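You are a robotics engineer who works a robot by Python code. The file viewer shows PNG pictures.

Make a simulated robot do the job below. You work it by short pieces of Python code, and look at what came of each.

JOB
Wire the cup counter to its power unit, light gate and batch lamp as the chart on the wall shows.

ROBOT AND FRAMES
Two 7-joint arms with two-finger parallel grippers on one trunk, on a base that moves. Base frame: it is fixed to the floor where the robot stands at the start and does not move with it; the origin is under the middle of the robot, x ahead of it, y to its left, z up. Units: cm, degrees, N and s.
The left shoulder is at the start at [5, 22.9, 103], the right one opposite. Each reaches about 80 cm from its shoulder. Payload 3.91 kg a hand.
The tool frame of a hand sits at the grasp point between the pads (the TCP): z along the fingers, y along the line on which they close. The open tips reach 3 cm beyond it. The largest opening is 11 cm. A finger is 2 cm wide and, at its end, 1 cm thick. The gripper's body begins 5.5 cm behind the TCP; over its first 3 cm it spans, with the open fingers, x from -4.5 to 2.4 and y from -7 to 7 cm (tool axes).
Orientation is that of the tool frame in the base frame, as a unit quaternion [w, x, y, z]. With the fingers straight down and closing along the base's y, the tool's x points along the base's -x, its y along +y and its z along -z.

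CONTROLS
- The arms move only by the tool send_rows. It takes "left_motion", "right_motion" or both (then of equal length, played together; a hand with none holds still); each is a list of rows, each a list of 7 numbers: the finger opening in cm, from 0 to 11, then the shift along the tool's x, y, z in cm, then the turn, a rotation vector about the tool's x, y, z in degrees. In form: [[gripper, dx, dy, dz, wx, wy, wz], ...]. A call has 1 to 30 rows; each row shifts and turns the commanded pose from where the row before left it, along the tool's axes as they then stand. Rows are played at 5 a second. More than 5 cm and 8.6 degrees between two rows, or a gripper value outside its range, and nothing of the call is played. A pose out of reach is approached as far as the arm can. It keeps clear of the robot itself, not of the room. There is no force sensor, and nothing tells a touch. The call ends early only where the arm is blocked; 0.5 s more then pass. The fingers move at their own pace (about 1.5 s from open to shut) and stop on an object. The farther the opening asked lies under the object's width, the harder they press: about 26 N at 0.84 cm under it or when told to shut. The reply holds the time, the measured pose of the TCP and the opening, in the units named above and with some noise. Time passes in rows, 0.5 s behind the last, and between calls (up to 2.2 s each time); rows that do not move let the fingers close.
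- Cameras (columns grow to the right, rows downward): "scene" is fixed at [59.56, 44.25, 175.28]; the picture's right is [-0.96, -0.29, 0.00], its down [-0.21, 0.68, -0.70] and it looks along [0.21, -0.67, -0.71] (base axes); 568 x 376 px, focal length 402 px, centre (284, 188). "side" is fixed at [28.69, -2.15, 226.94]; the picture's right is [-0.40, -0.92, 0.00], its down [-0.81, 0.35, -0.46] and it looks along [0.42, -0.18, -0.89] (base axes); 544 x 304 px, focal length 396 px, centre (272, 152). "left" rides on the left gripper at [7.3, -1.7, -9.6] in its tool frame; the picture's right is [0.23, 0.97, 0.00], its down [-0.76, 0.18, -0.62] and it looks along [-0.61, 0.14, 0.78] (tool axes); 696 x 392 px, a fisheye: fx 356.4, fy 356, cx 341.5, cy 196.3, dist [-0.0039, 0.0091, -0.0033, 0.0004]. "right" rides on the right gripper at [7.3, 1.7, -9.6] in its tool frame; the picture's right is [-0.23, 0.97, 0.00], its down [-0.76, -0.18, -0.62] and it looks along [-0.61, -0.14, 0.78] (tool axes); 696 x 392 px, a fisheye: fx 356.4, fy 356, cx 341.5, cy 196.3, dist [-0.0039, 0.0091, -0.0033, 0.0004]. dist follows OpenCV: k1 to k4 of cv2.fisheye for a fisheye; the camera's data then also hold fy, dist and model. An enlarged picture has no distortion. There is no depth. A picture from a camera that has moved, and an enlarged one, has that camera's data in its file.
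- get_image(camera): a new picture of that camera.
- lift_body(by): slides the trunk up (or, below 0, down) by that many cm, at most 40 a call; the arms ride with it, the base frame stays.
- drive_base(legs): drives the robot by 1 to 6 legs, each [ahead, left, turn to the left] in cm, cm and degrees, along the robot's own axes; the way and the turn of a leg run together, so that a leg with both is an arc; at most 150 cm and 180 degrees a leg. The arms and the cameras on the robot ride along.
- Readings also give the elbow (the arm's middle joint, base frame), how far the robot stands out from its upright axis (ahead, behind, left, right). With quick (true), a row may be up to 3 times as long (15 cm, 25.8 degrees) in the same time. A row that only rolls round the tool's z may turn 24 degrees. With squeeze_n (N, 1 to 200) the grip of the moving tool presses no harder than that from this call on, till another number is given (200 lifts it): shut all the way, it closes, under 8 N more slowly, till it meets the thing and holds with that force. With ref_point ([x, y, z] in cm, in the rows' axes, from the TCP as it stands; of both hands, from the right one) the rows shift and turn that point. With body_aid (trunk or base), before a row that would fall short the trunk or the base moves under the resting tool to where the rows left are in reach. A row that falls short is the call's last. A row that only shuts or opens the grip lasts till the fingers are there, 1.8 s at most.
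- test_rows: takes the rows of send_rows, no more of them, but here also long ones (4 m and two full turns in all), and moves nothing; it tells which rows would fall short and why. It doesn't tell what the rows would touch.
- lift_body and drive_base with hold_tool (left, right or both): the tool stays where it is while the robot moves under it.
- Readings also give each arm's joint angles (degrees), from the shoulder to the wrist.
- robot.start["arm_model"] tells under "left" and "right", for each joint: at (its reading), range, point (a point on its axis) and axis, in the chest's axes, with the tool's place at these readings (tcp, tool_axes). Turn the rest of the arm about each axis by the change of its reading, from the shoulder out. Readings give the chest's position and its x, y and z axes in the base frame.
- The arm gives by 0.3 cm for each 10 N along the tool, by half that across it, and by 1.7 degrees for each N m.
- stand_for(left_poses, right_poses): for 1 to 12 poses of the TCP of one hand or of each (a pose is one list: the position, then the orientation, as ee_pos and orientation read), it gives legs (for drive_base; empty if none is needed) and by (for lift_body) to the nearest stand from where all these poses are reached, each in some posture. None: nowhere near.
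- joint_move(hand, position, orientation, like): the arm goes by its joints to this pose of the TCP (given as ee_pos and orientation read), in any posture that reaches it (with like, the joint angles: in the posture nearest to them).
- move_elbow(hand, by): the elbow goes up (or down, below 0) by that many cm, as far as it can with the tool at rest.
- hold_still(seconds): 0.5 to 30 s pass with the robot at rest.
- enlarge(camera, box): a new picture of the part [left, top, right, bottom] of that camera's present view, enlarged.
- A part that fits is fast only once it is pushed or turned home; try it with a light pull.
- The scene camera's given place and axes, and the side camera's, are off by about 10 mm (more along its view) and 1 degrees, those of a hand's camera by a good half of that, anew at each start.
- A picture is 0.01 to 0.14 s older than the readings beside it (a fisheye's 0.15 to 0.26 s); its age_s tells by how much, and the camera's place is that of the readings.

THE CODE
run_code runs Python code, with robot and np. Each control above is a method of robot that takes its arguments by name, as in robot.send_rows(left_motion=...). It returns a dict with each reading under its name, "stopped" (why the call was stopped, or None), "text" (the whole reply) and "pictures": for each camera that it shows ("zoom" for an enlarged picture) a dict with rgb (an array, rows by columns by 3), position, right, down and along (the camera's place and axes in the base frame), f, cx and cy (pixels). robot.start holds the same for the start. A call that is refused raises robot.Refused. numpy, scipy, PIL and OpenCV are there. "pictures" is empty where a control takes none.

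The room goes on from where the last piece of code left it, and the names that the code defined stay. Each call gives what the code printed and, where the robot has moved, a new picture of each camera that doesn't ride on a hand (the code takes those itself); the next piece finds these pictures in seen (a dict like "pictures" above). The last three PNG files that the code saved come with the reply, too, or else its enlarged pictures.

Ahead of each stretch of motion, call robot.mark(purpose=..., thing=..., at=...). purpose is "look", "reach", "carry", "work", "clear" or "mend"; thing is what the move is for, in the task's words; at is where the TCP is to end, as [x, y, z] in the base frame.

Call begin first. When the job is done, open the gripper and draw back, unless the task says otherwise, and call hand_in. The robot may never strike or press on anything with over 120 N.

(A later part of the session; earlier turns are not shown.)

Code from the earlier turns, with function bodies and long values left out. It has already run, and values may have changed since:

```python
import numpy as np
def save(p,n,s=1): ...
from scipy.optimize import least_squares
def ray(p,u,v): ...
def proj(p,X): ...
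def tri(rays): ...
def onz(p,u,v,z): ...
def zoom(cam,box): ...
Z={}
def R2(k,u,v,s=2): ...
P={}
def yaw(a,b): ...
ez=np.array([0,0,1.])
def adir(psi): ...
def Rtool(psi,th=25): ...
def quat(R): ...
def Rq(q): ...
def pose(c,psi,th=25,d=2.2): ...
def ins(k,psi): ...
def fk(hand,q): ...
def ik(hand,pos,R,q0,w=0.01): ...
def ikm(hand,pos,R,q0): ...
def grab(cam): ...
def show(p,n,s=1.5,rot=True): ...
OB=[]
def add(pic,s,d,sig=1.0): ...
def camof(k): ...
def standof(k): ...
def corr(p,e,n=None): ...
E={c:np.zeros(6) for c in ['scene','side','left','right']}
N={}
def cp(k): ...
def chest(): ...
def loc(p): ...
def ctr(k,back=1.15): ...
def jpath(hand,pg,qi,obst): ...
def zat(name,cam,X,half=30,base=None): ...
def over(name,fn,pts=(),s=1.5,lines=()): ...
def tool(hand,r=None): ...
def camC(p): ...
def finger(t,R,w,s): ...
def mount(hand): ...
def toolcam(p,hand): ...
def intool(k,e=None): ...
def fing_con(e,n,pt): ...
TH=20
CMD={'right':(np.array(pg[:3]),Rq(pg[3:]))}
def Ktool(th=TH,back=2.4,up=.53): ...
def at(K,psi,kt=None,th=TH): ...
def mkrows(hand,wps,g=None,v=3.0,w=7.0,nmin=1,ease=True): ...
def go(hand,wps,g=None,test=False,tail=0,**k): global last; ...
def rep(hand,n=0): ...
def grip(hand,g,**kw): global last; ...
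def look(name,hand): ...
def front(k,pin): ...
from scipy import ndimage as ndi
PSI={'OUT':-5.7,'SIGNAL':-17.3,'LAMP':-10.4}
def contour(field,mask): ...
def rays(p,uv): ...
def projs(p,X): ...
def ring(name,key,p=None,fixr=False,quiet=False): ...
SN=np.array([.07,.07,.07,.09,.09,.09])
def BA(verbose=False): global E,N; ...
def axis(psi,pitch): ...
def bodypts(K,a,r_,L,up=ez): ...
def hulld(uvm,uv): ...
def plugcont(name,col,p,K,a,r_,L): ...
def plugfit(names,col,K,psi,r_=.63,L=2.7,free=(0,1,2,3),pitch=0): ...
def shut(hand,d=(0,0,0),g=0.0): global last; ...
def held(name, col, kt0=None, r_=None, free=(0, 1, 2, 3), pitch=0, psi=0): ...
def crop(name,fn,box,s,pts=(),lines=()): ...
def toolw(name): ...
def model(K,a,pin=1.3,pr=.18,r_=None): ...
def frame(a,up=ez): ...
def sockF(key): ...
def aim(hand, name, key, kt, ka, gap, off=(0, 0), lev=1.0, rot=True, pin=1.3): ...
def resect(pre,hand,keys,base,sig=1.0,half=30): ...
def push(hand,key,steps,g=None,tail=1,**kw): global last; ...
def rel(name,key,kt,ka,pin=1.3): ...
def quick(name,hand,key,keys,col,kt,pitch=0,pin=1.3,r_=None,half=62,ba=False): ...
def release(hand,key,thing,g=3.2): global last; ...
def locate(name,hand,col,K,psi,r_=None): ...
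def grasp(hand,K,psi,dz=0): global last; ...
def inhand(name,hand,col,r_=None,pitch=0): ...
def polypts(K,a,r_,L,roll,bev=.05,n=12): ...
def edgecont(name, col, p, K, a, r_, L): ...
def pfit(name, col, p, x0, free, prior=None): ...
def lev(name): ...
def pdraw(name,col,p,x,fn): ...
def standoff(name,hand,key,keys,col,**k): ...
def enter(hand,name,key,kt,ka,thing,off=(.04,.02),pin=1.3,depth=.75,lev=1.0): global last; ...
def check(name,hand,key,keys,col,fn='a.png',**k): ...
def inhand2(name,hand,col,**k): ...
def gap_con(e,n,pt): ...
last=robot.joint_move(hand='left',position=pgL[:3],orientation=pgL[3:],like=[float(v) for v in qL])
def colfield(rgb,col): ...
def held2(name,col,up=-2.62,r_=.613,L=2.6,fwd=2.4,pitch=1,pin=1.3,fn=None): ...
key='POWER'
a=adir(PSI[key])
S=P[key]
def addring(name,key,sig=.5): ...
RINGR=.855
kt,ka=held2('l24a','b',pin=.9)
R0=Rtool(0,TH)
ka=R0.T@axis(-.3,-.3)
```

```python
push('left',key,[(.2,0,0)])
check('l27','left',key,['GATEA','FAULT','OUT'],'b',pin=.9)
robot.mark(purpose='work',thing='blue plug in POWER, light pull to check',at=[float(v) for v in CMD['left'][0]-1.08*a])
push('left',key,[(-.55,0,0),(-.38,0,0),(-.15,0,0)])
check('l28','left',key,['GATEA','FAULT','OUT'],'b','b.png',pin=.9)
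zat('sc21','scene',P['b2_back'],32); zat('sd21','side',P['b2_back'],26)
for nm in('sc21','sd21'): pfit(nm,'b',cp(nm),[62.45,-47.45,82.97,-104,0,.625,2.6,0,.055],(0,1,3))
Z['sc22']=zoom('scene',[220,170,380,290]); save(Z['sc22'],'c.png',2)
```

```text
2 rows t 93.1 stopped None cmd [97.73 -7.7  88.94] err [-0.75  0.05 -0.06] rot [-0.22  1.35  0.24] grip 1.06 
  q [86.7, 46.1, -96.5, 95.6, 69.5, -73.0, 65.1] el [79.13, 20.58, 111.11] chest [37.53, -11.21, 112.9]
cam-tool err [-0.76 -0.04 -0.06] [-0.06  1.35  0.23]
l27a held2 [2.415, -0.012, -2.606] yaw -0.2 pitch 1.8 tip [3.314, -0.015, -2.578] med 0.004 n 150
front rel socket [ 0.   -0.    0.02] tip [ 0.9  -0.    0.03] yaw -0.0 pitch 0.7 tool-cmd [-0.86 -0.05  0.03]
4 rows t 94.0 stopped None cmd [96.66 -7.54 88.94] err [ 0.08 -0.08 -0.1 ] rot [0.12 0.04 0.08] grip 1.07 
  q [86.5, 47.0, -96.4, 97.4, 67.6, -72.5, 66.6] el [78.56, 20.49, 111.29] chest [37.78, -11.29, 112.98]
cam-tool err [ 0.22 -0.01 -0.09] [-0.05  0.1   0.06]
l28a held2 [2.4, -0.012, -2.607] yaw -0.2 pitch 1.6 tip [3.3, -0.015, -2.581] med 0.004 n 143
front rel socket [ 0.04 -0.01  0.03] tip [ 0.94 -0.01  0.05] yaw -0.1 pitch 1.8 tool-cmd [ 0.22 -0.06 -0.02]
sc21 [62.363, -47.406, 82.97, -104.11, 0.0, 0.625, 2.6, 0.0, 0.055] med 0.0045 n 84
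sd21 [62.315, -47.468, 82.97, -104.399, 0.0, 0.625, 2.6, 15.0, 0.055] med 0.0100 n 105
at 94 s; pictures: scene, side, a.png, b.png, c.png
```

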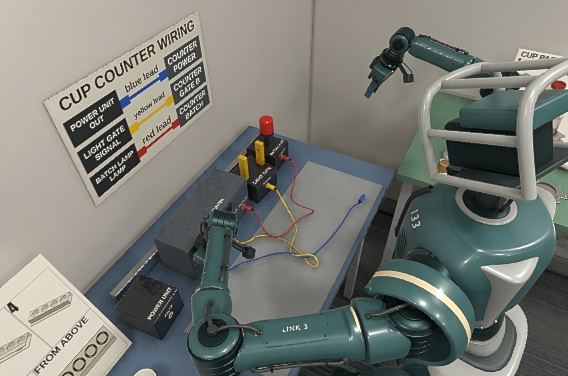

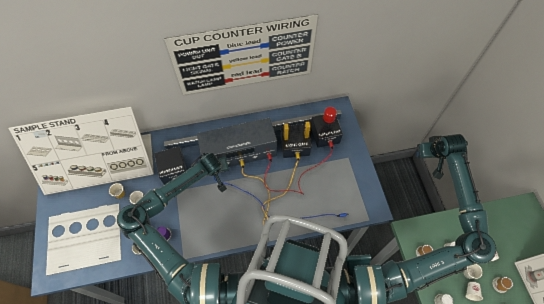

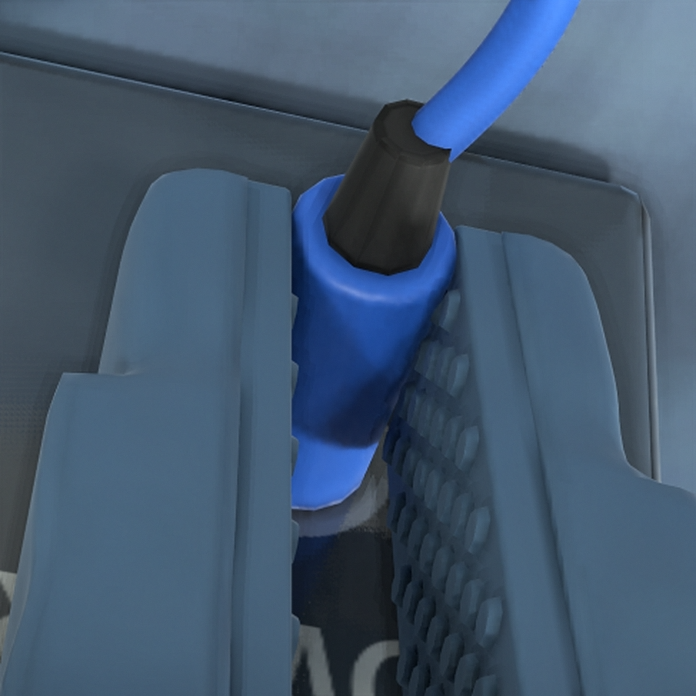

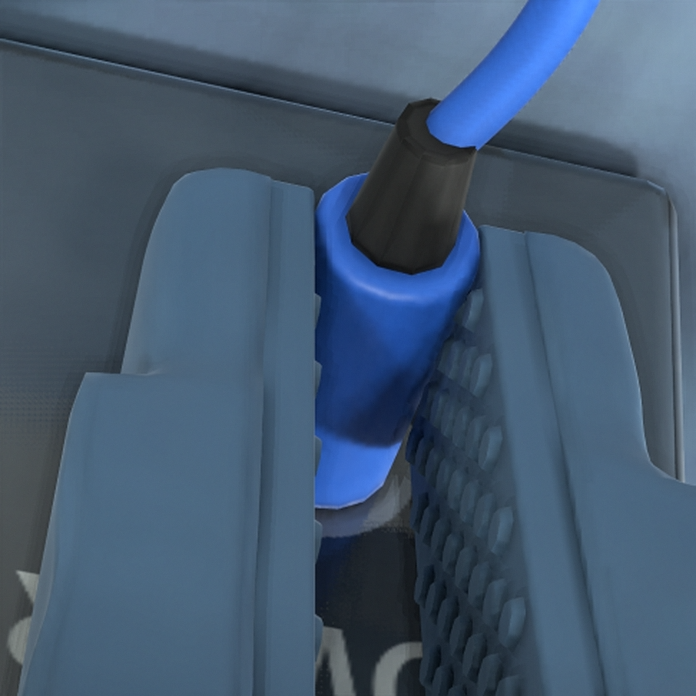

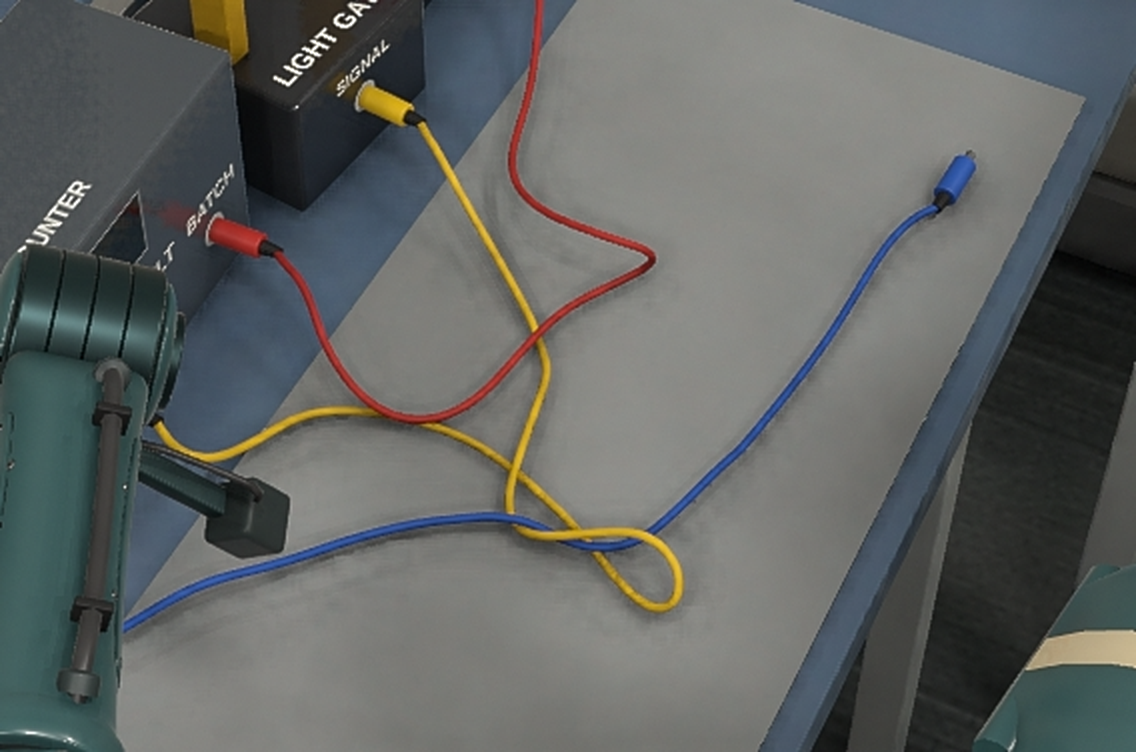

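```python
KB=np.array([62.48,-47.43,82.94]); psiB=-104.1
release('left',key,'blue plug in POWER')
b=look('l29','left'); zat('l29a','left',S-1.5*a,62,b); over('l29a','a.png',[],1)
wps=[at([93,-9,92.5],-14),at([78,-26,93],-58),at([66,-42,89],-95),at(KB+3.0*ez-0.6*adir(psiB),psiB)]
go('left',wps+[at(KB,psiB)],test=True,v=3.6)
robot.mark(purpose='reach',thing='blue lead, second plug',at=[float(v) for v in at(KB,psiB)[0]])
go('left',wps,tail=3,v=3.6)
b=look('l30','left'); zat('l30a','left',KB-1.2*adir(psiB),58,b); over('l30','b.png',['b2_tip','mat_fr','mat_br'])
x=pfit('l30a','b',cp('l30a'),[*KB,psiB,0,.625,2.6,0,.055],(0,1,2,3,7)); t,R=toolw('l30a'); print('tool-cmd',t-CMD['left'][0],'K in cmd frame',x[:3]-(t-CMD['left'][0]))
Z['sc23']=zoom('scene',[160,130,380,300]); save(Z['sc23'],'c.png',2)
```

```text
4 rows t 95.7 stopped None cmd [95.63 -7.38 91.76] err [ 0.1   0.05 -0.01] rot [0.12 0.04 0.08] grip 3.17 
  q [88.9, 48.6, -94.8, 101.3, 69.4, -76.2, 67.4] el [78.05, 21.61, 112.45] chest [37.73, -11.28, 112.98]
cam-tool err [ 0.08 -0.08 -0.08] [ 0.   -0.01  0.  ]
18 every row is in reach
20 rows t 99.9 stopped None cmd [ 63.23 -44.44  88.57] err [-0.04 -0.02 -0.2 ] rot [ 0.05  0.06 -0.17] grip 3.17 
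  q [81.9, -12.9, -94.4, 79.7, 79.3, -66.5, 10.1] el [74.87, -9.54, 108.5] chest [37.68, -11.35, 113.01]
cam-tool err [ 0.1  -0.24 -0.13] [ 0.07  0.09 -0.16]
l30 b2_tip 514.7 214.2
l30 mat_fr 408.2 287.8
l30 mat_br 874.7 359.3
l30a [62.495, -47.615, 82.78, -104.257, 0.0, 0.625, 2.6, -0.405, 0.055] med 0.0021 n 668
tool-cmd [ 0.1  -0.24 -0.13] K in cmd frame [ 62.4  -47.37  82.91]
at 100 s; pictures: scene, side, a.png, b.png, c.png
```

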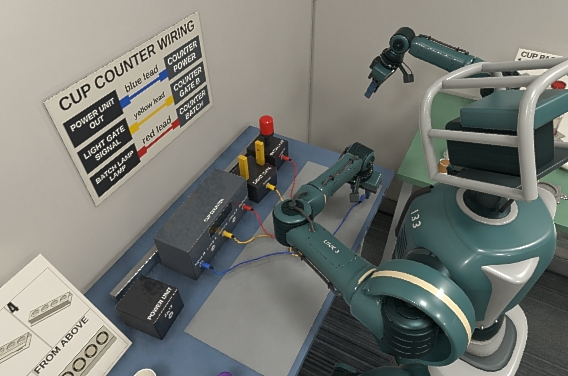

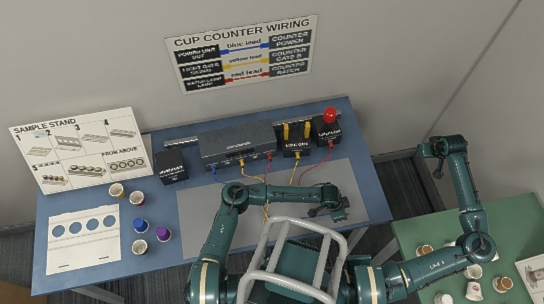

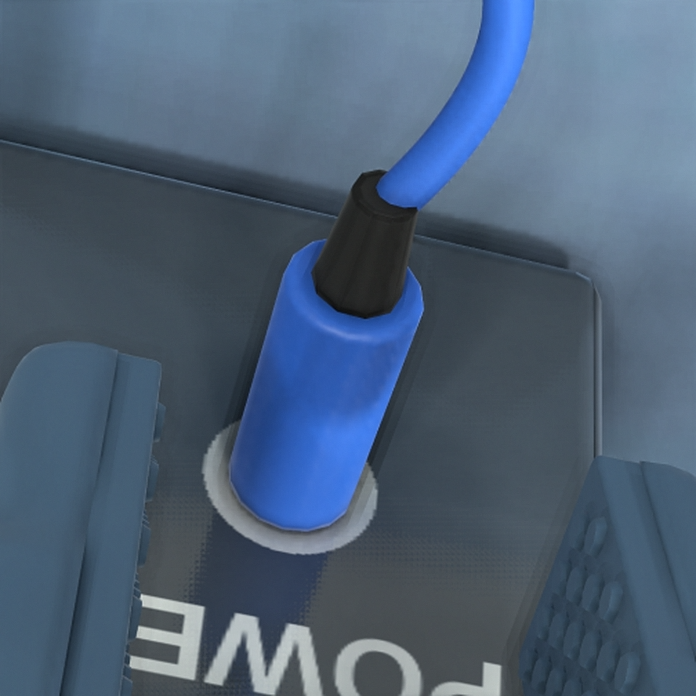

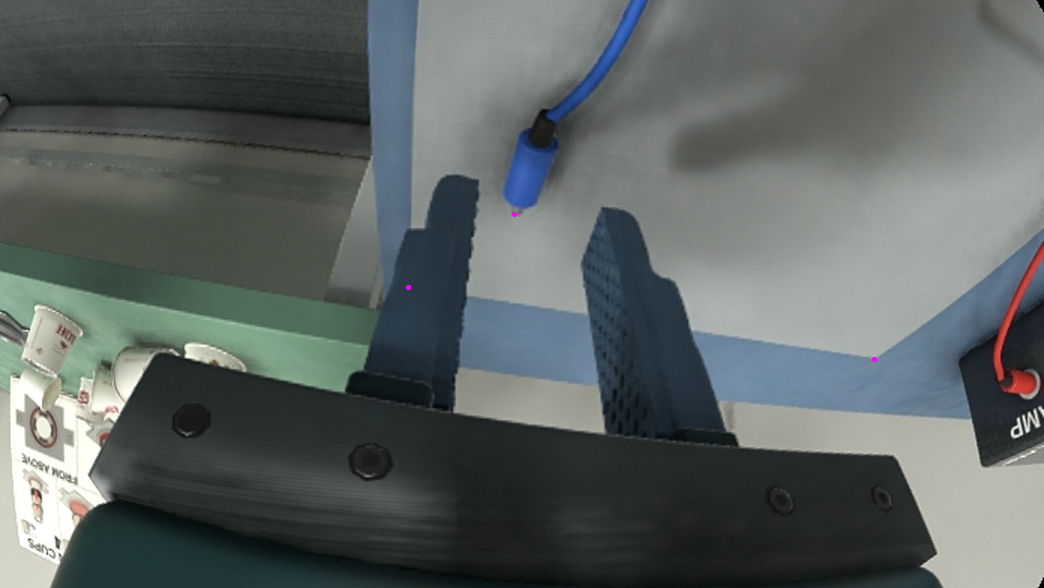

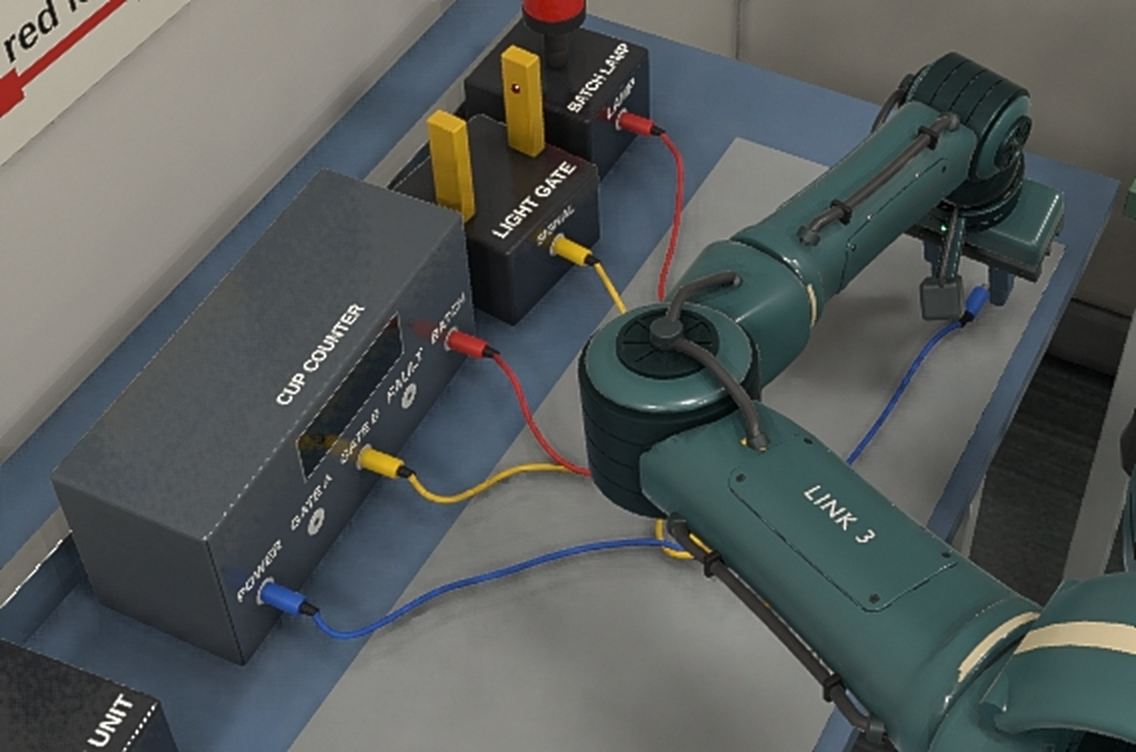

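```python
KB=np.array([62.41,-47.33,82.94]); psiB=-104.2
grasp('left',KB,psiB)
kt,ka=inhand2('l31','left','b',pin=.9); over('l31a','c.png',[],1)
assert 1.0<last['left_grip_width']<1.25
key='OUT'; a=adir(PSI[key]); S=P[key]; l_=adir(PSI[key]+90)
wps=[at(KB+np.array([1.2,2.5,4]),psiB+5,kt),at([71,-27,91],-70,kt),at([83,-4,91],-30,kt),at(S-5.4*a+.8*ez-2.0*l_,-9,kt,19.5),at(S-2.1*a-.45*l_,PSI[key],kt,19.5)]
go('left',wps,test=True,v=3.0)
robot.mark(purpose='carry',thing='blue lead, second plug to power unit OUT',at=[float(v) for v in wps[-1][0]])
go('left',wps,tail=3,v=3.0)
b=look('l32','left'); over('l32','a.png',['POWER','GATEA','FAULT','OUT'])
Z['sd24']=zoom('side',[170,130,350,240]); save(Z['sd24'],'b.png',2)
```

```text
7 rows t 102.0 stopped None cmd [ 63.02 -44.92  85.57] err [ 0.1  -0.03 -0.1 ] rot [ 0.    0.04 -0.34] grip 1.1 
  q [79.7, -14.2, -97.5, 77.2, 78.2, -63.3, 9.5] el [74.02, -10.46, 107.25] chest [37.68, -11.28, 112.81]
cam-tool err [ 0.16 -0.06 -0.15] [ 0.03  0.12 -0.23]
l31a held2 [2.568, -0.024, -2.624] yaw -0.3 pitch -0.5 tip [3.468, -0.029, -2.631] med 0.003 n 116
24 every row is in reach
27 rows t 107.5 stopped None cmd [95.51  7.43 88.98] err [ 0.32 -0.13  0.02] rot [-0.05 -0.1   0.01] grip 1.1 
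  q [85.4, 70.8, -96.0, 106.6, 69.3, -68.7, 55.0] el [71.19, 31.34, 112.03] chest [37.77, -11.39, 113.25]
cam-tool err [ 0.2  -0.3  -0.07] [-0.1  -0.03  0.02]
l32 POWER 115.3 232.3
l32 GATEA 16.4 209.4
l32 OUT 528.0 299.4
at 108 s; pictures: scene, side, c.png, a.png, b.png
```

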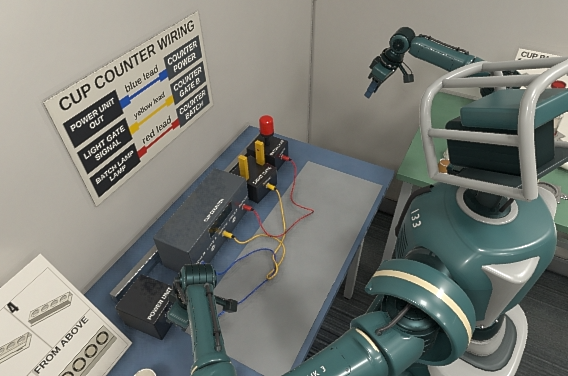

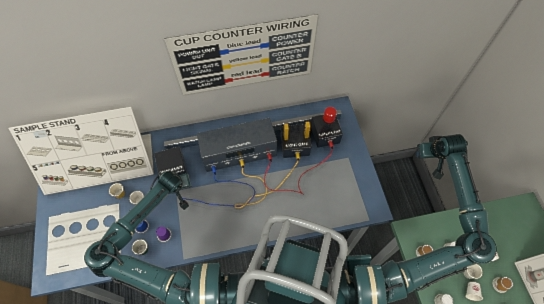

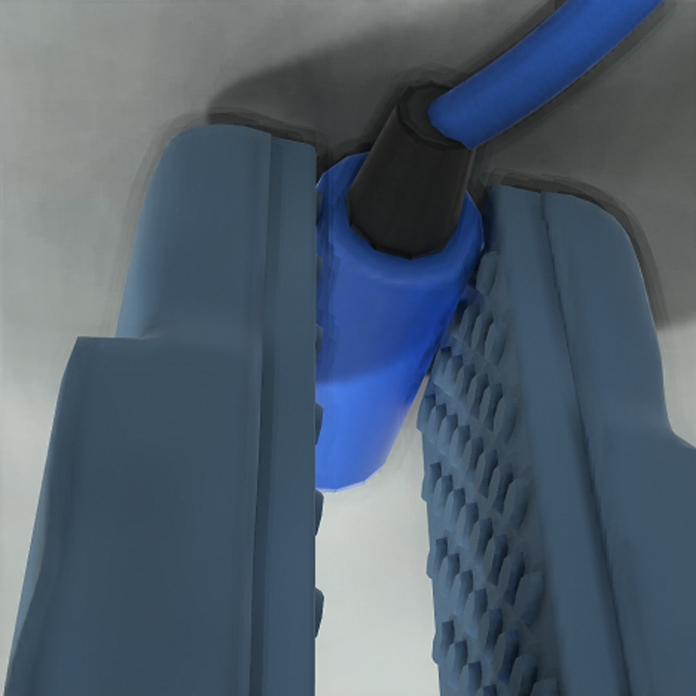

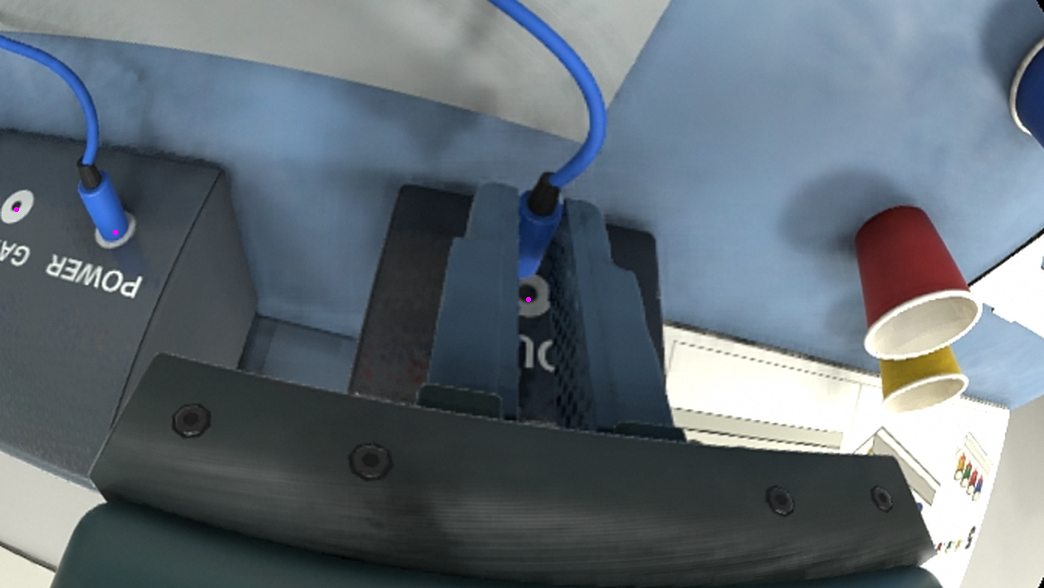

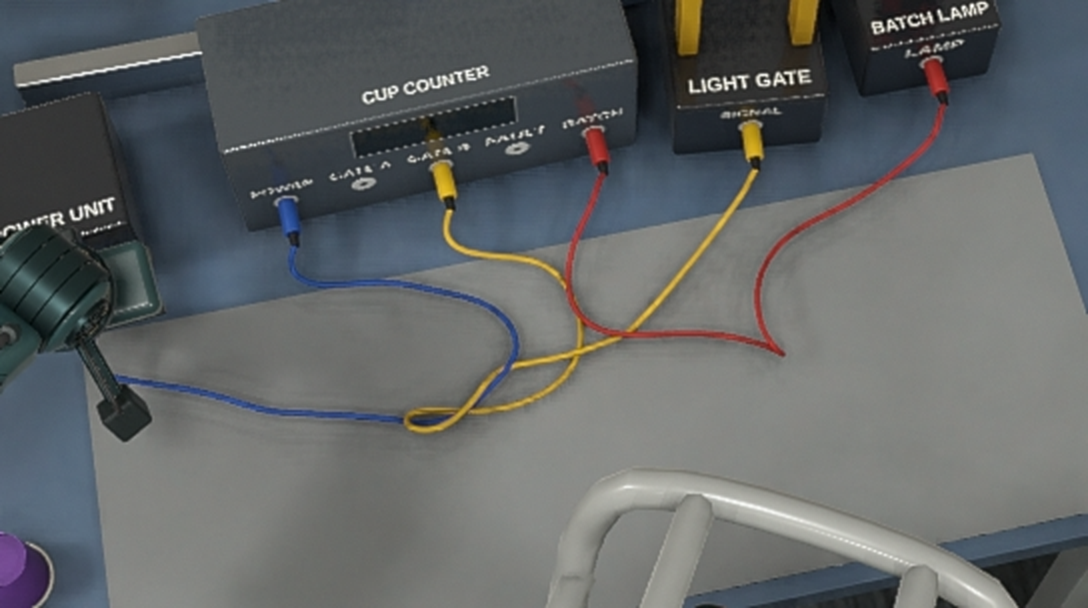

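```python
kt,ka=standoff('l32','left',key,['POWER','GATEA'],'b',pin=.9,fwd=2.55,fn='c.png'); print(N[standof('l32')])
```

```text
cam-tool err [ 0.2  -0.3  -0.07] [-0.1  -0.03  0.02]
l32 OUT 528.0 299.4
l32 POWER 115.3 232.3
l32 GATEA 16.4 209.4
l32POWER POWER left -0.090 up -0.123 r 0.856 inl 0.58
l32GATEA GATEA left -0.098 up -0.133 r 0.857 inl 1.00
l32a OUT left -0.044 up -0.195 r 0.870 inl 0.33
rms 0.34 bad []
left [-0.35 -0.13  0.01 -0.17 -0.79  0.  ] [0.04 0.07 0.08 0.1  0.07 0.06]
right [-0.12  0.04  0.3   0.25 -0.45 -0.03] [0.03 0.06 0.07 0.1  0.06 0.05]
l32a held2 [2.604, -0.027, -2.621] yaw -0.5 pitch -0.2 tip [3.504, -0.035, -2.624] med 0.005 n 126
front rel socket [-1.81 -0.67  0.1 ] tip [-0.91 -0.68  0.09] yaw -0.5 pitch -0.6 tool-cmd [ 0.26 -0.24  0.03]
l32a OUT left -0.004 up -0.010 r 0.852 inl 0.31
l32a OUT 417.6 713.0
[ 0.02  0.1  -0.02 -0.04 -0.    0.07]
at 108 s; pictures: a.png, c.png, b.png
```

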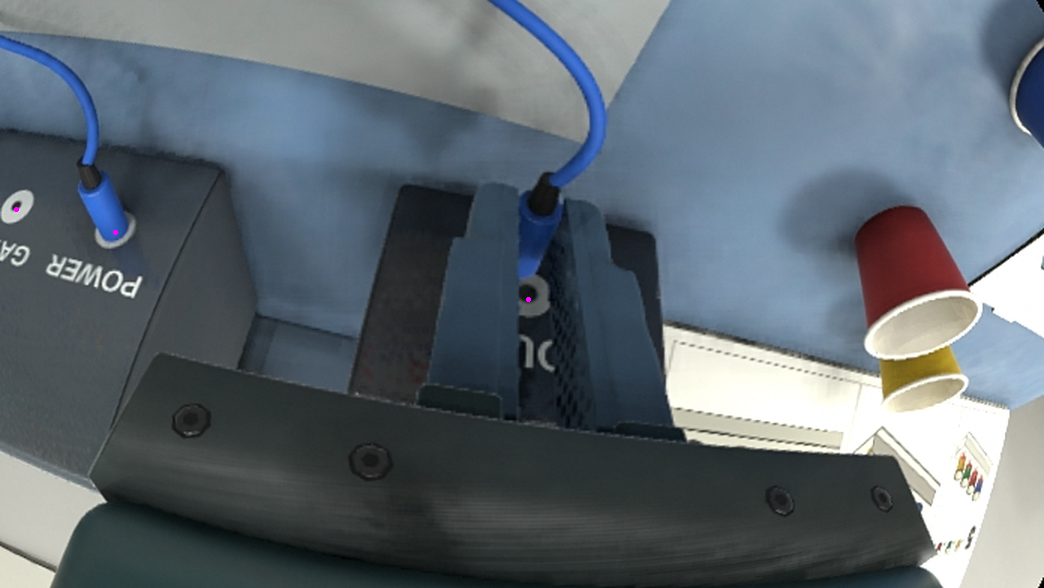

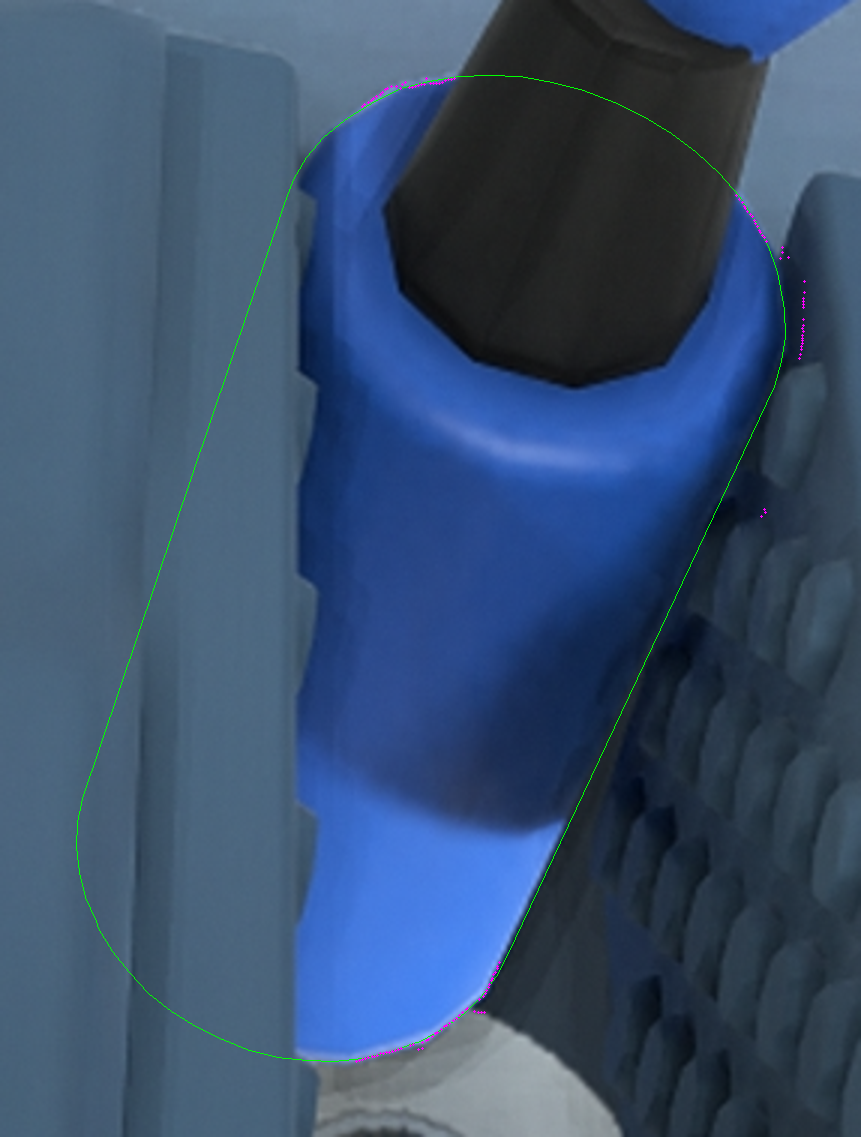

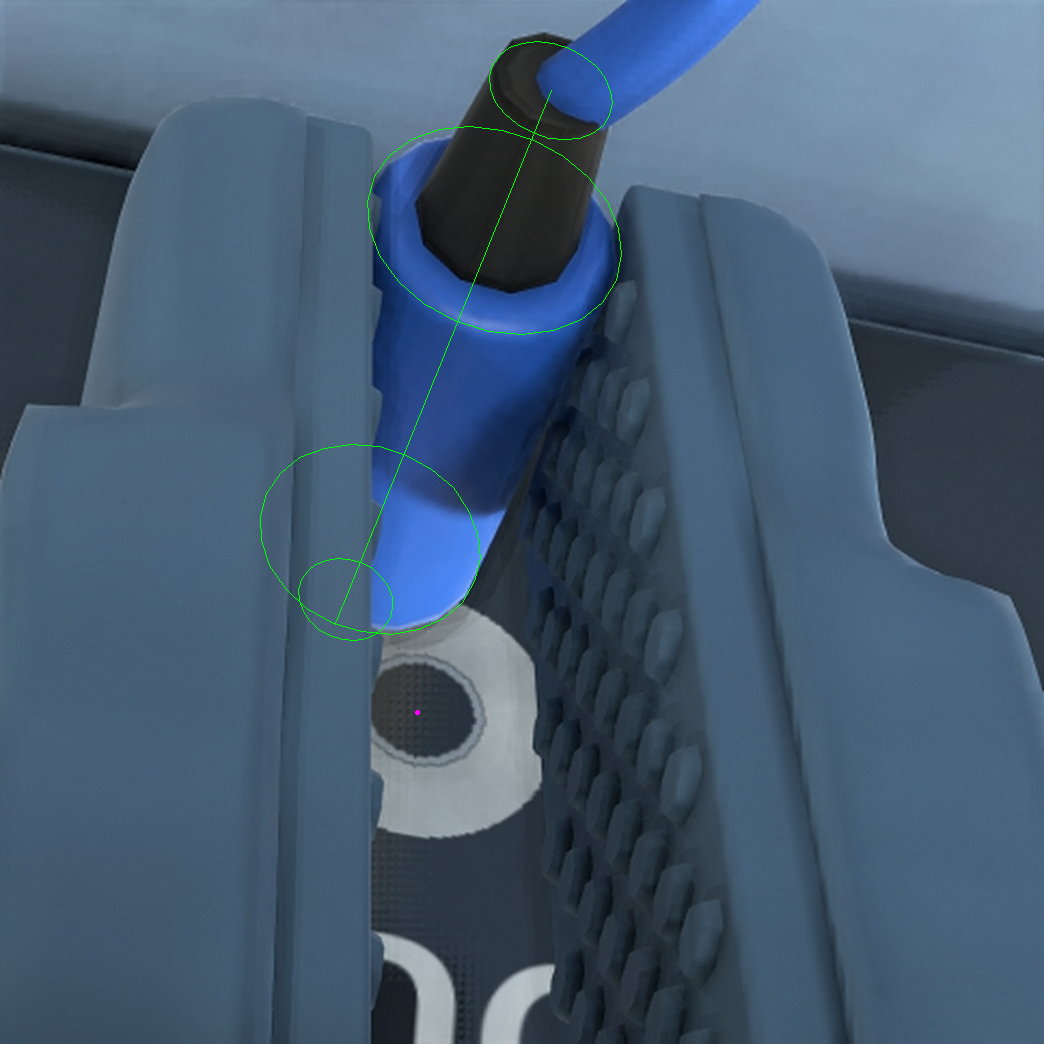

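```python
w=aim('left','l32a',key,kt,ka,.45,(0,.04),pin=.9)
robot.mark(purpose='work',thing='blue plug into power unit OUT',at=[float(v) for v in w[0]+1.35*a])
go('left',[w],v=.35,w=1.6,ease=False,tail=2)
b=look('l33','left'); zat('l33a','left',S-1.5*a,62,b); zat('l33POWER','left',P['POWER'],32,b); uvs=[]
for nm,q in (('l33POWER','POWER'),('l33a','OUT')): X,uv,rr=ring(nm,q,fixr=True); uvs.append((nm,q,uv))
N[standof('l33')]=least_squares(lambda n:np.concatenate([(proj(corr(Z[nm],E['left'],n),P[q])-uv)/1. for nm,q,uv in uvs]+[n/SN]),np.zeros(6)).x
kt2,ka2=held2('l33a','b',pin=.9,fwd=2.55); rel('l33a',key,kt2,ka2,.9); ring('l33a','OUT',fixr=True)
t,R=toolw('l33a'); over('l33a','a.png',[key],lines=model(t+R@kt2,R@ka2,.9,.27,.613))
```

```text
tip rel socket [-0.91 -0.68  0.09] yaw -0.5 pitch -0.6 tool-cmd [ 0.24 -0.26  0.03]
5 rows t 108.6 stopped None cmd [96.    8.03 88.89] err [ 0.06 -0.05 -0.06] rot [-0.11  0.07 -0.02] grip 1.1 
  q [85.1, 71.3, -96.0, 106.0, 68.9, -68.1, 54.6] el [71.19, 31.58, 111.96] chest [37.76, -11.39, 113.25]
cam-tool err [ 0.19 -0.26 -0.15] [-0.29  0.04  0.08]
l33POWER POWER left 0.068 up -0.137 r 0.841 inl 0.58
l33a OUT left -0.548 up 0.127 r 0.765 inl 0.20
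l33a held2 [2.603, -0.028, -2.619] yaw -0.6 pitch 0.2 tip [3.503, -0.038, -2.616] med 0.003 n 124
front rel socket [-2.08  0.45  0.17] tip [-1.18  0.45  0.17] yaw 0.3 pitch 0.2 tool-cmd [-0.46  0.21  0.16]
l33a OUT left -0.714 up 0.335 r 0.797 inl 0.17
l33a OUT 368.6 662.2
at 109 s; pictures: scene, side, a.png
```

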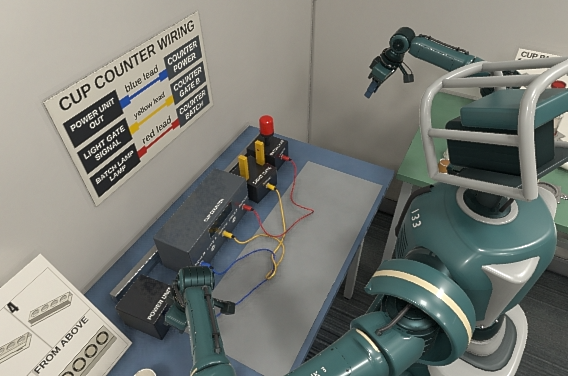

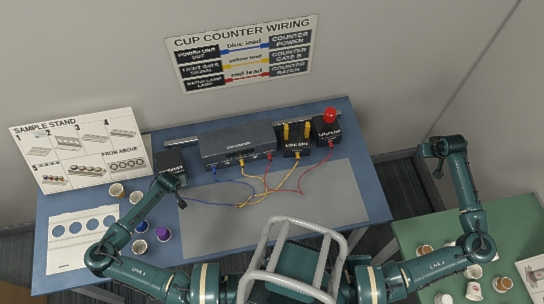

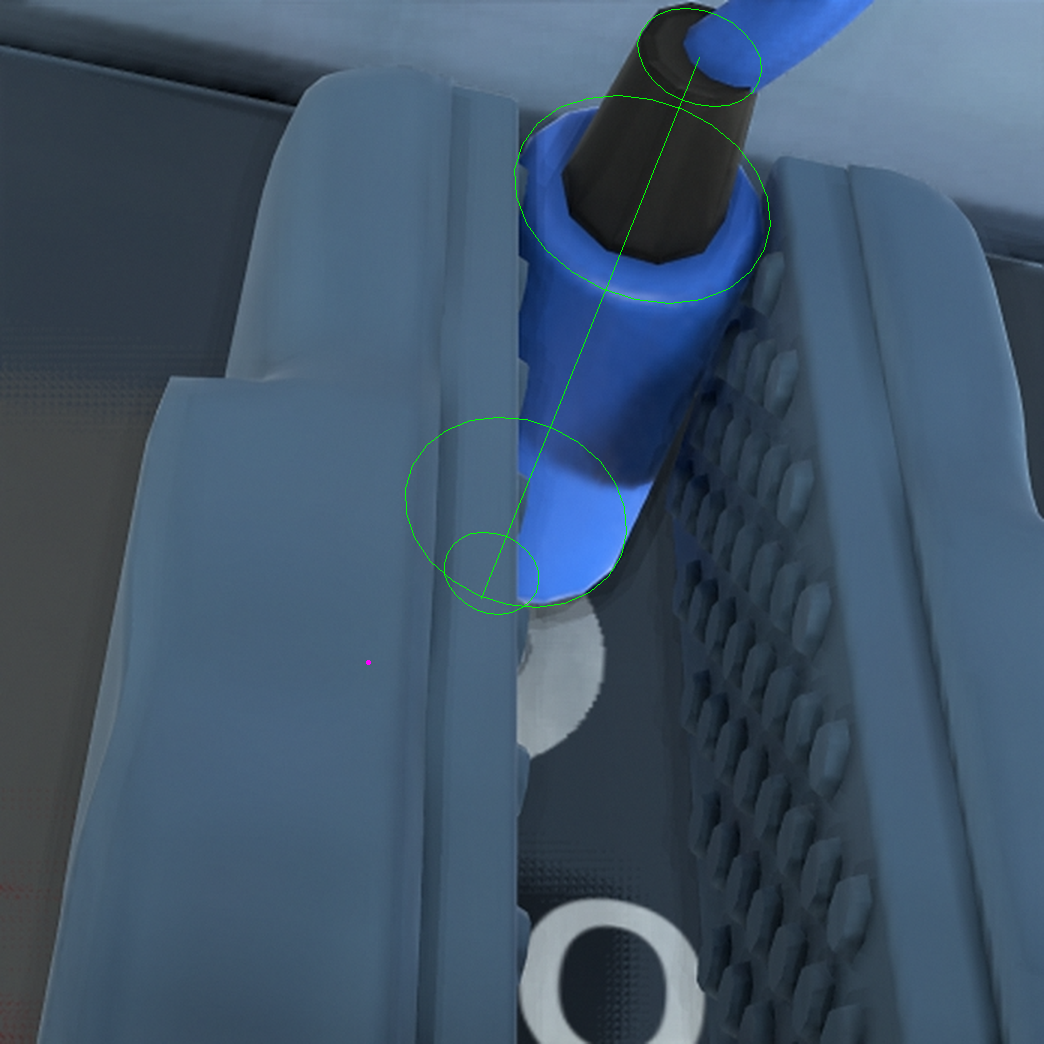

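```python
N.pop(standof('l33'))
g=ndi.gaussian_filter(Z['l33a']['rgb'].astype(float).min(2),.7); m=np.zeros(g.shape,bool); m[402:515,356:420]=True
th=(np.median(g[430:470,365:390])+np.median(g[480:520,400:420]))/2; arc=contour(g-th,(g>th)&m); arc=arc[(arc[:,0]>359)&(arc[:,1]>408)&((arc[:,0]>392)|(arc[:,1]>470))]; print(len(arc),th)
Xp,uvp,_=ring('l33POWER','POWER',fixr=True)
def f(n):
    p=corr(Z['l33a'],E['left'],n); d=rays(p,arc); X=p['position']+d*(((S-p['position'])@a)/(d@a))[:,None]
    return np.r_[(np.linalg.norm(X-S,axis=1)-RINGR)/.04,(proj(corr(Z['l33POWER'],E['left'],n),P['POWER'])-uvp)/1.5,n/SN]
s=least_squares(f,np.zeros(6),loss='soft_l1'); N[standof('l33')]=s.x; print(s.x,np.abs(s.fun[:len(arc)]).mean()*.04)
rel('l33a',key,kt2,ka2,.9)
t,R=toolw('l33a'); tt=np.linspace(0,2*np.pi,40); circ=S+RINGR*(np.outer(np.cos(tt),l_)+np.outer(np.sin(tt),ez))
over('l33a','a.png',[key],lines=model(t+R@kt2,R@ka2,.9,.27,.613)+[circ,S+(circ-S)*.39/RINGR])
```

```text
105 87.35742795531247
l33POWER POWER left 0.068 up -0.137 r 0.841 inl 0.58
[ 0.01  0.19 -0.17 -0.04 -0.02  0.27] 0.0030789207046627793
front rel socket [-1.45  0.02  0.11] tip [-0.55  0.02  0.11] yaw -0.2 pitch 0.3 tool-cmd [ 0.17 -0.22  0.1 ]
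l33a OUT 460.0 630.4
at 109 s; pictures: a.png
```

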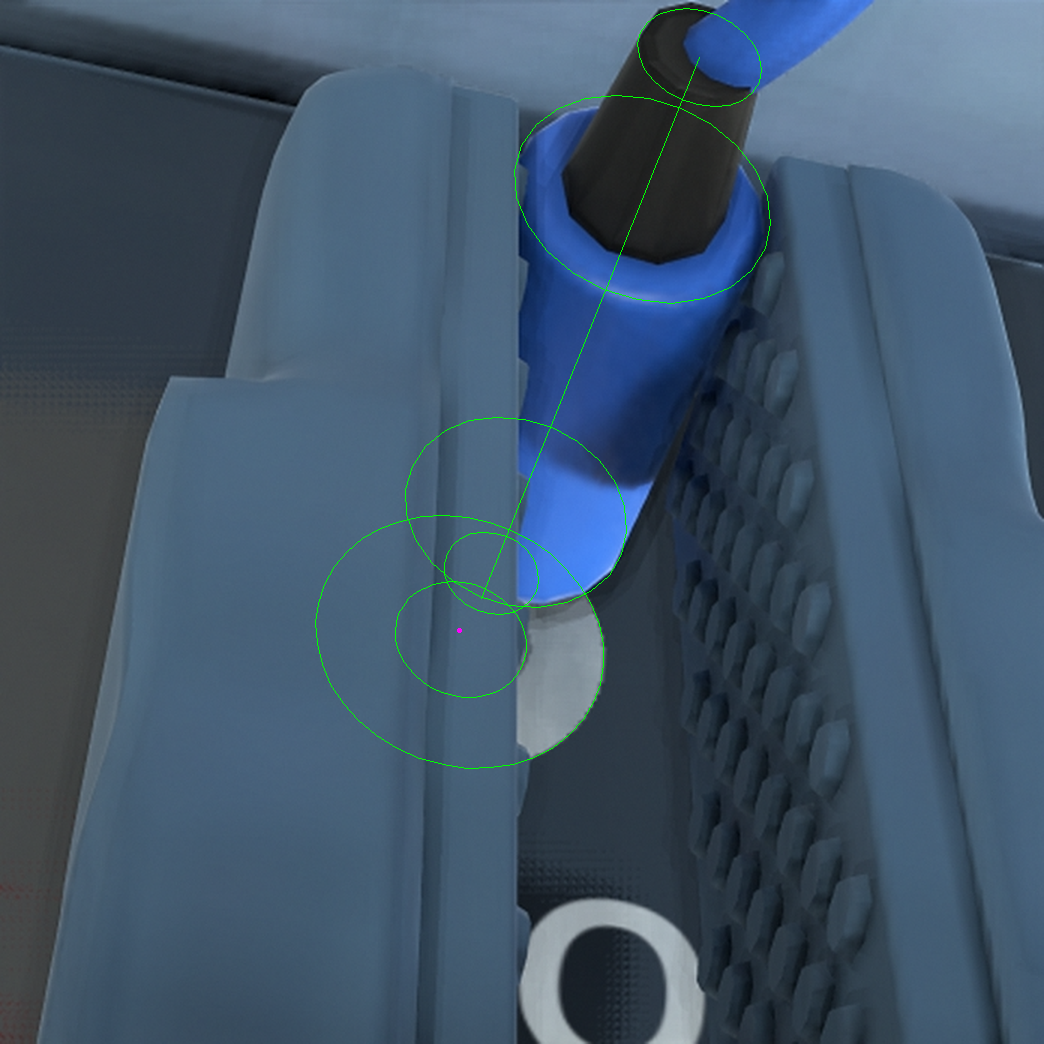

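```python
push('left',key,[(.25,0,-.01),(.28,0,0),(.28,0,0),(.28,0,0)])
def check2(name,fn):
    b=look(name,'left'); zat(name+'a','left',S-1.2*a,62,b); zat(name+'P','left',P['POWER'],32,b); X,uv,_=ring(name+'P','POWER',fixr=True,quiet=True)
    n0=N[standof('l33')]*.6
    N[standof(name)]=least_squares(lambda n:np.r_[(proj(corr(Z[name+'P'],E['left'],n),P['POWER'])-uv)/1.,(n-n0)/SN],n0).x
    k2,a2=held2(name+'a','b',pin=.9,fwd=2.55); rel(name+'a',key,k2,a2,.9); over(name+'a',fn,[],1)
check2('l34','a.png')
```

```text
5 rows t 109.7 stopped None cmd [97.08  7.93 88.88] err [-0.29 -0.09 -0.  ] rot [-0.07  0.41  0.09] grip 1.1 
  q [85.0, 70.3, -95.6, 103.8, 70.0, -67.9, 52.9] el [71.57, 31.26, 112.18] chest [37.67, -11.25, 113.11]
cam-tool err [-0.17 -0.27 -0.02] [-0.    0.46  0.26]
l34a held2 [2.613, -0.026, -2.615] yaw -0.7 pitch 0.6 tip [3.513, -0.038, -2.606] med 0.003 n 128
front rel socket [-0.5   0.6  -0.38] tip [ 0.4   0.6  -0.38] yaw -0.2 pitch 0.1 tool-cmd [ 0.04  0.35 -0.36]
at 110 s; pictures: scene, side, a.png
```

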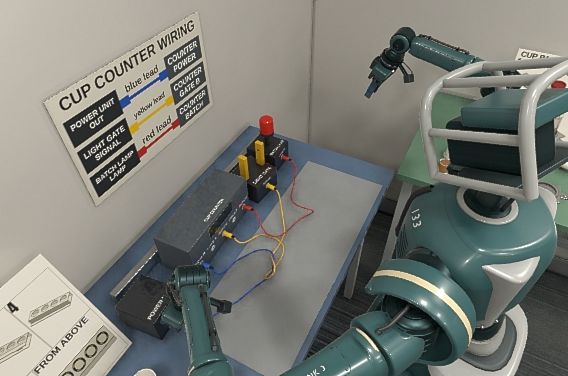

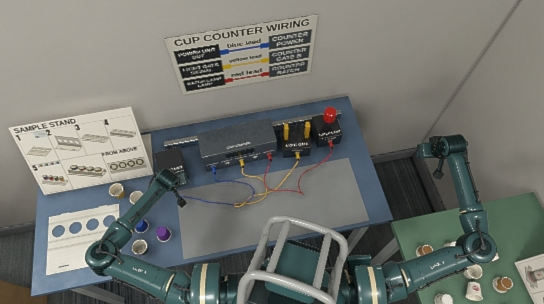

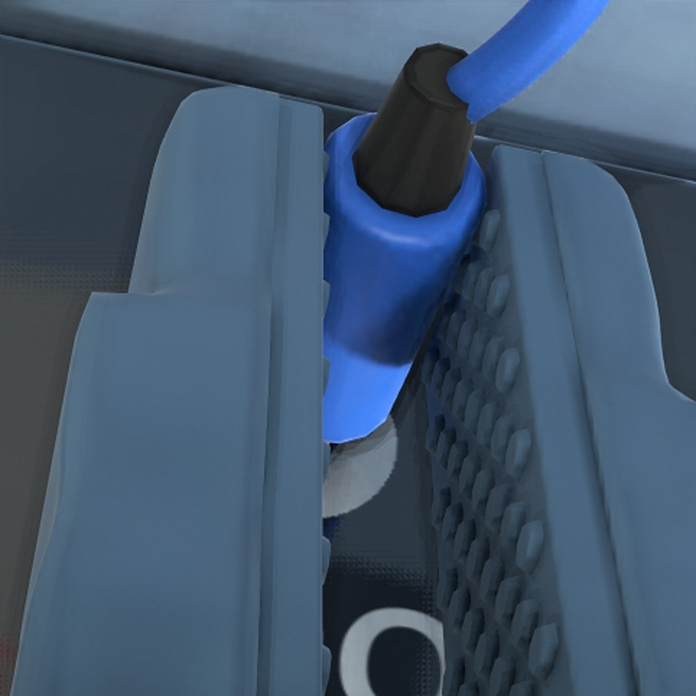

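```python
def arcfit(name,key,box,bright,dark,keep,n0):
    a=adir(PSI[key]); S=P[key]; g=ndi.gaussian_filter(Z[name]['rgb'].astype(float)[...,0],.7); m=np.zeros(g.shape,bool); m[box[1]:box[3],box[0]:box[2]]=True
    th=(np.median(g[bright[1]-3:bright[1]+3,bright[0]-3:bright[0]+3])+np.median(g[dark[1]-3:dark[1]+3,dark[0]-3:dark[0]+3]))/2
    arc=contour(g-th,(g>th)&m); arc=arc[keep(arc[:,0],arc[:,1])]
    def f(n):
        p=corr(Z[name],E['left'],n); d=rays(p,arc); X=p['position']+d*(((S-p['position'])@a)/(d@a))[:,None]
        return np.r_[(np.linalg.norm(X-S,axis=1)-RINGR)/.04,(n-n0)/SN]
    s=least_squares(f,n0,loss='soft_l1'); N[standof(name)]=s.x; print(len(arc),s.x,np.abs(s.fun[:len(arc)]).mean()*.04)
    k2,a2=held2(name,'b',pin=.9,fwd=2.5); rel(name,key,k2,a2,.9); t,R=toolw(name); X=(t+R@(k2+.9*a2)-S)@sockF(key); d=t+R@(k2+.9*a2)-cp(name)['position']; d=d@sockF(key); print('tip if up=0.03:',X+d*(0.03-X[2])/d[2])
arcfit('l34a','OUT',(322,420,404,525),(365,475),(385,510),lambda u,v:(u>326)&(v>428)&((u>385)|(v>480)),N[standof('l33')]*.6)
arcfit('l25a','POWER',(322,405,411,512),(375,465),(385,510),lambda u,v:(u>326)&(v>415)&((u>398)|(v>478)),N[standof('l25')])
```

```text
126 [ 0.1   0.01 -0.11  0.01  0.02  0.16] 0.008020273414481686
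l34a held2 [2.613, -0.026, -2.615] yaw -0.7 pitch 0.6 tip [3.513, -0.038, -2.606] med 0.003 n 128
front rel socket [-0.79  0.03  0.02] tip [0.11 0.02 0.02] yaw -0.5 pitch 0.2 tool-cmd [-0.25 -0.2   0.03]
tip if up=0.03: [0.1  0.02 0.03]
Traceback (most recent call last):
  File "code76", line 11, in <module>
    arcfit('l25a','POWER',(322,405,411,512),(375,465),(385,510),lambda u,v:(u>326)&(v>415)&((u>398)|(v>478)),N[standof('l25')])
                                                                                                             ~^^^^^^^^^^^^^^^^
KeyError: (np.float64(85.99), np.float64(-7.75), np.float64(95.26))
at 110 s; pictures: none, as the robot has not moved
```

```python
push('left',key,[(.25,0,0),(.25,0,0)],tail=2)
b=look('l35','left'); zat('l35a','left',S-1.2*a,62,b); over('l35a','a.png',[],1); held2('l35a','b',pin=.9,fwd=2.55)
zat('sc25','scene',S+3*a,32); over('sc25','b.png',[k for k in P if k[:2]=='pu'],1.5)
```

```text
4 rows t 110.6 stopped None cmd [97.58  7.88 88.88] err [-0.43 -0.21  0.07] rot [-0.13  0.77  0.32] grip 1.1 
  q [85.0, 69.7, -95.5, 102.7, 70.5, -68.2, 52.4] el [71.94, 30.68, 111.8] chest [37.55, -11.25, 113.18]
cam-tool err [-0.36 -0.2  -0.14] [-0.12  0.78  0.25]
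l35a held2 [2.596, -0.025, -2.612] yaw -1.5 pitch 0.9 tip [3.496, -0.048, -2.598] med 0.005 n 127
sc25 pu_tl 371.7 396.1
sc25 pu_tr 581.8 83.0
sc25 pu_br 636.0 233.5
sc25 pu_backl 30.6 258.0
at 111 s; pictures: scene, side, a.png, b.png
```

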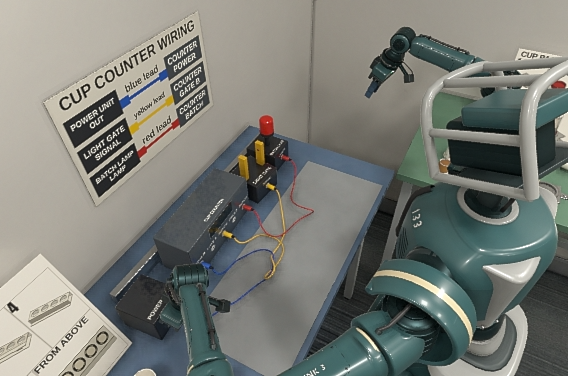

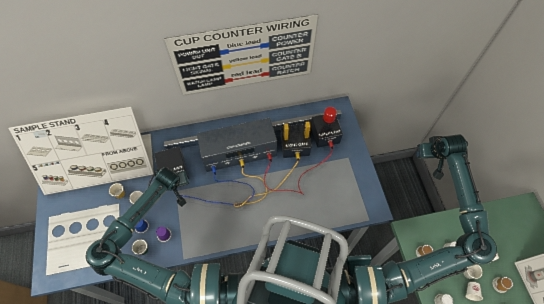

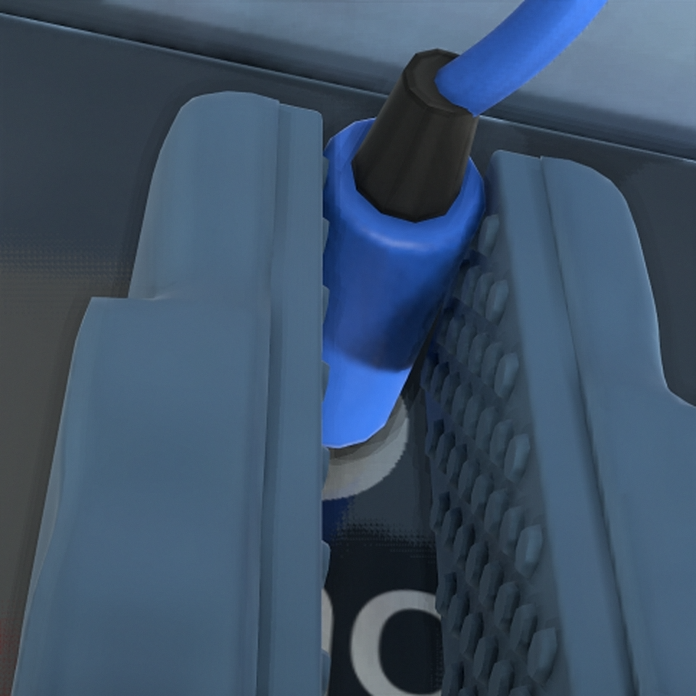

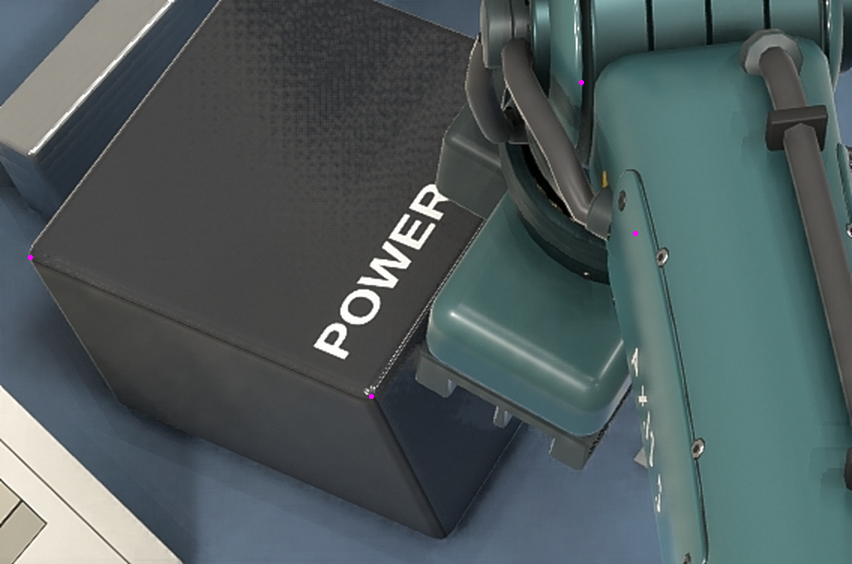

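```python
push('left',key,[(.25,0,0),(.25,0,0),(.17,0,0)],tail=1)
b=look('l36','left'); zat('l36a','left',S-1.2*a,62,b); over('l36a','a.png',[],1); held2('l36a','b',pin=.9,fwd=2.55)
```

```text
4 rows t 111.5 stopped None cmd [98.25  7.81 88.88] err [-0.69 -0.23  0.01] rot [-0.16  0.99  0.1 ] grip 1.1 
  q [84.9, 68.8, -95.3, 101.2, 71.1, -68.4, 51.6] el [72.23, 30.63, 111.51] chest [37.5, -11.25, 113.18]
cam-tool err [-0.59 -0.18  0.12] [-0.12  1.05  0.22]
l36a held2 [2.611, -0.029, -2.616] yaw -0.7 pitch 0.5 tip [3.511, -0.04, -2.607] med 0.003 n 126
at 112 s; pictures: scene, side, a.png
```

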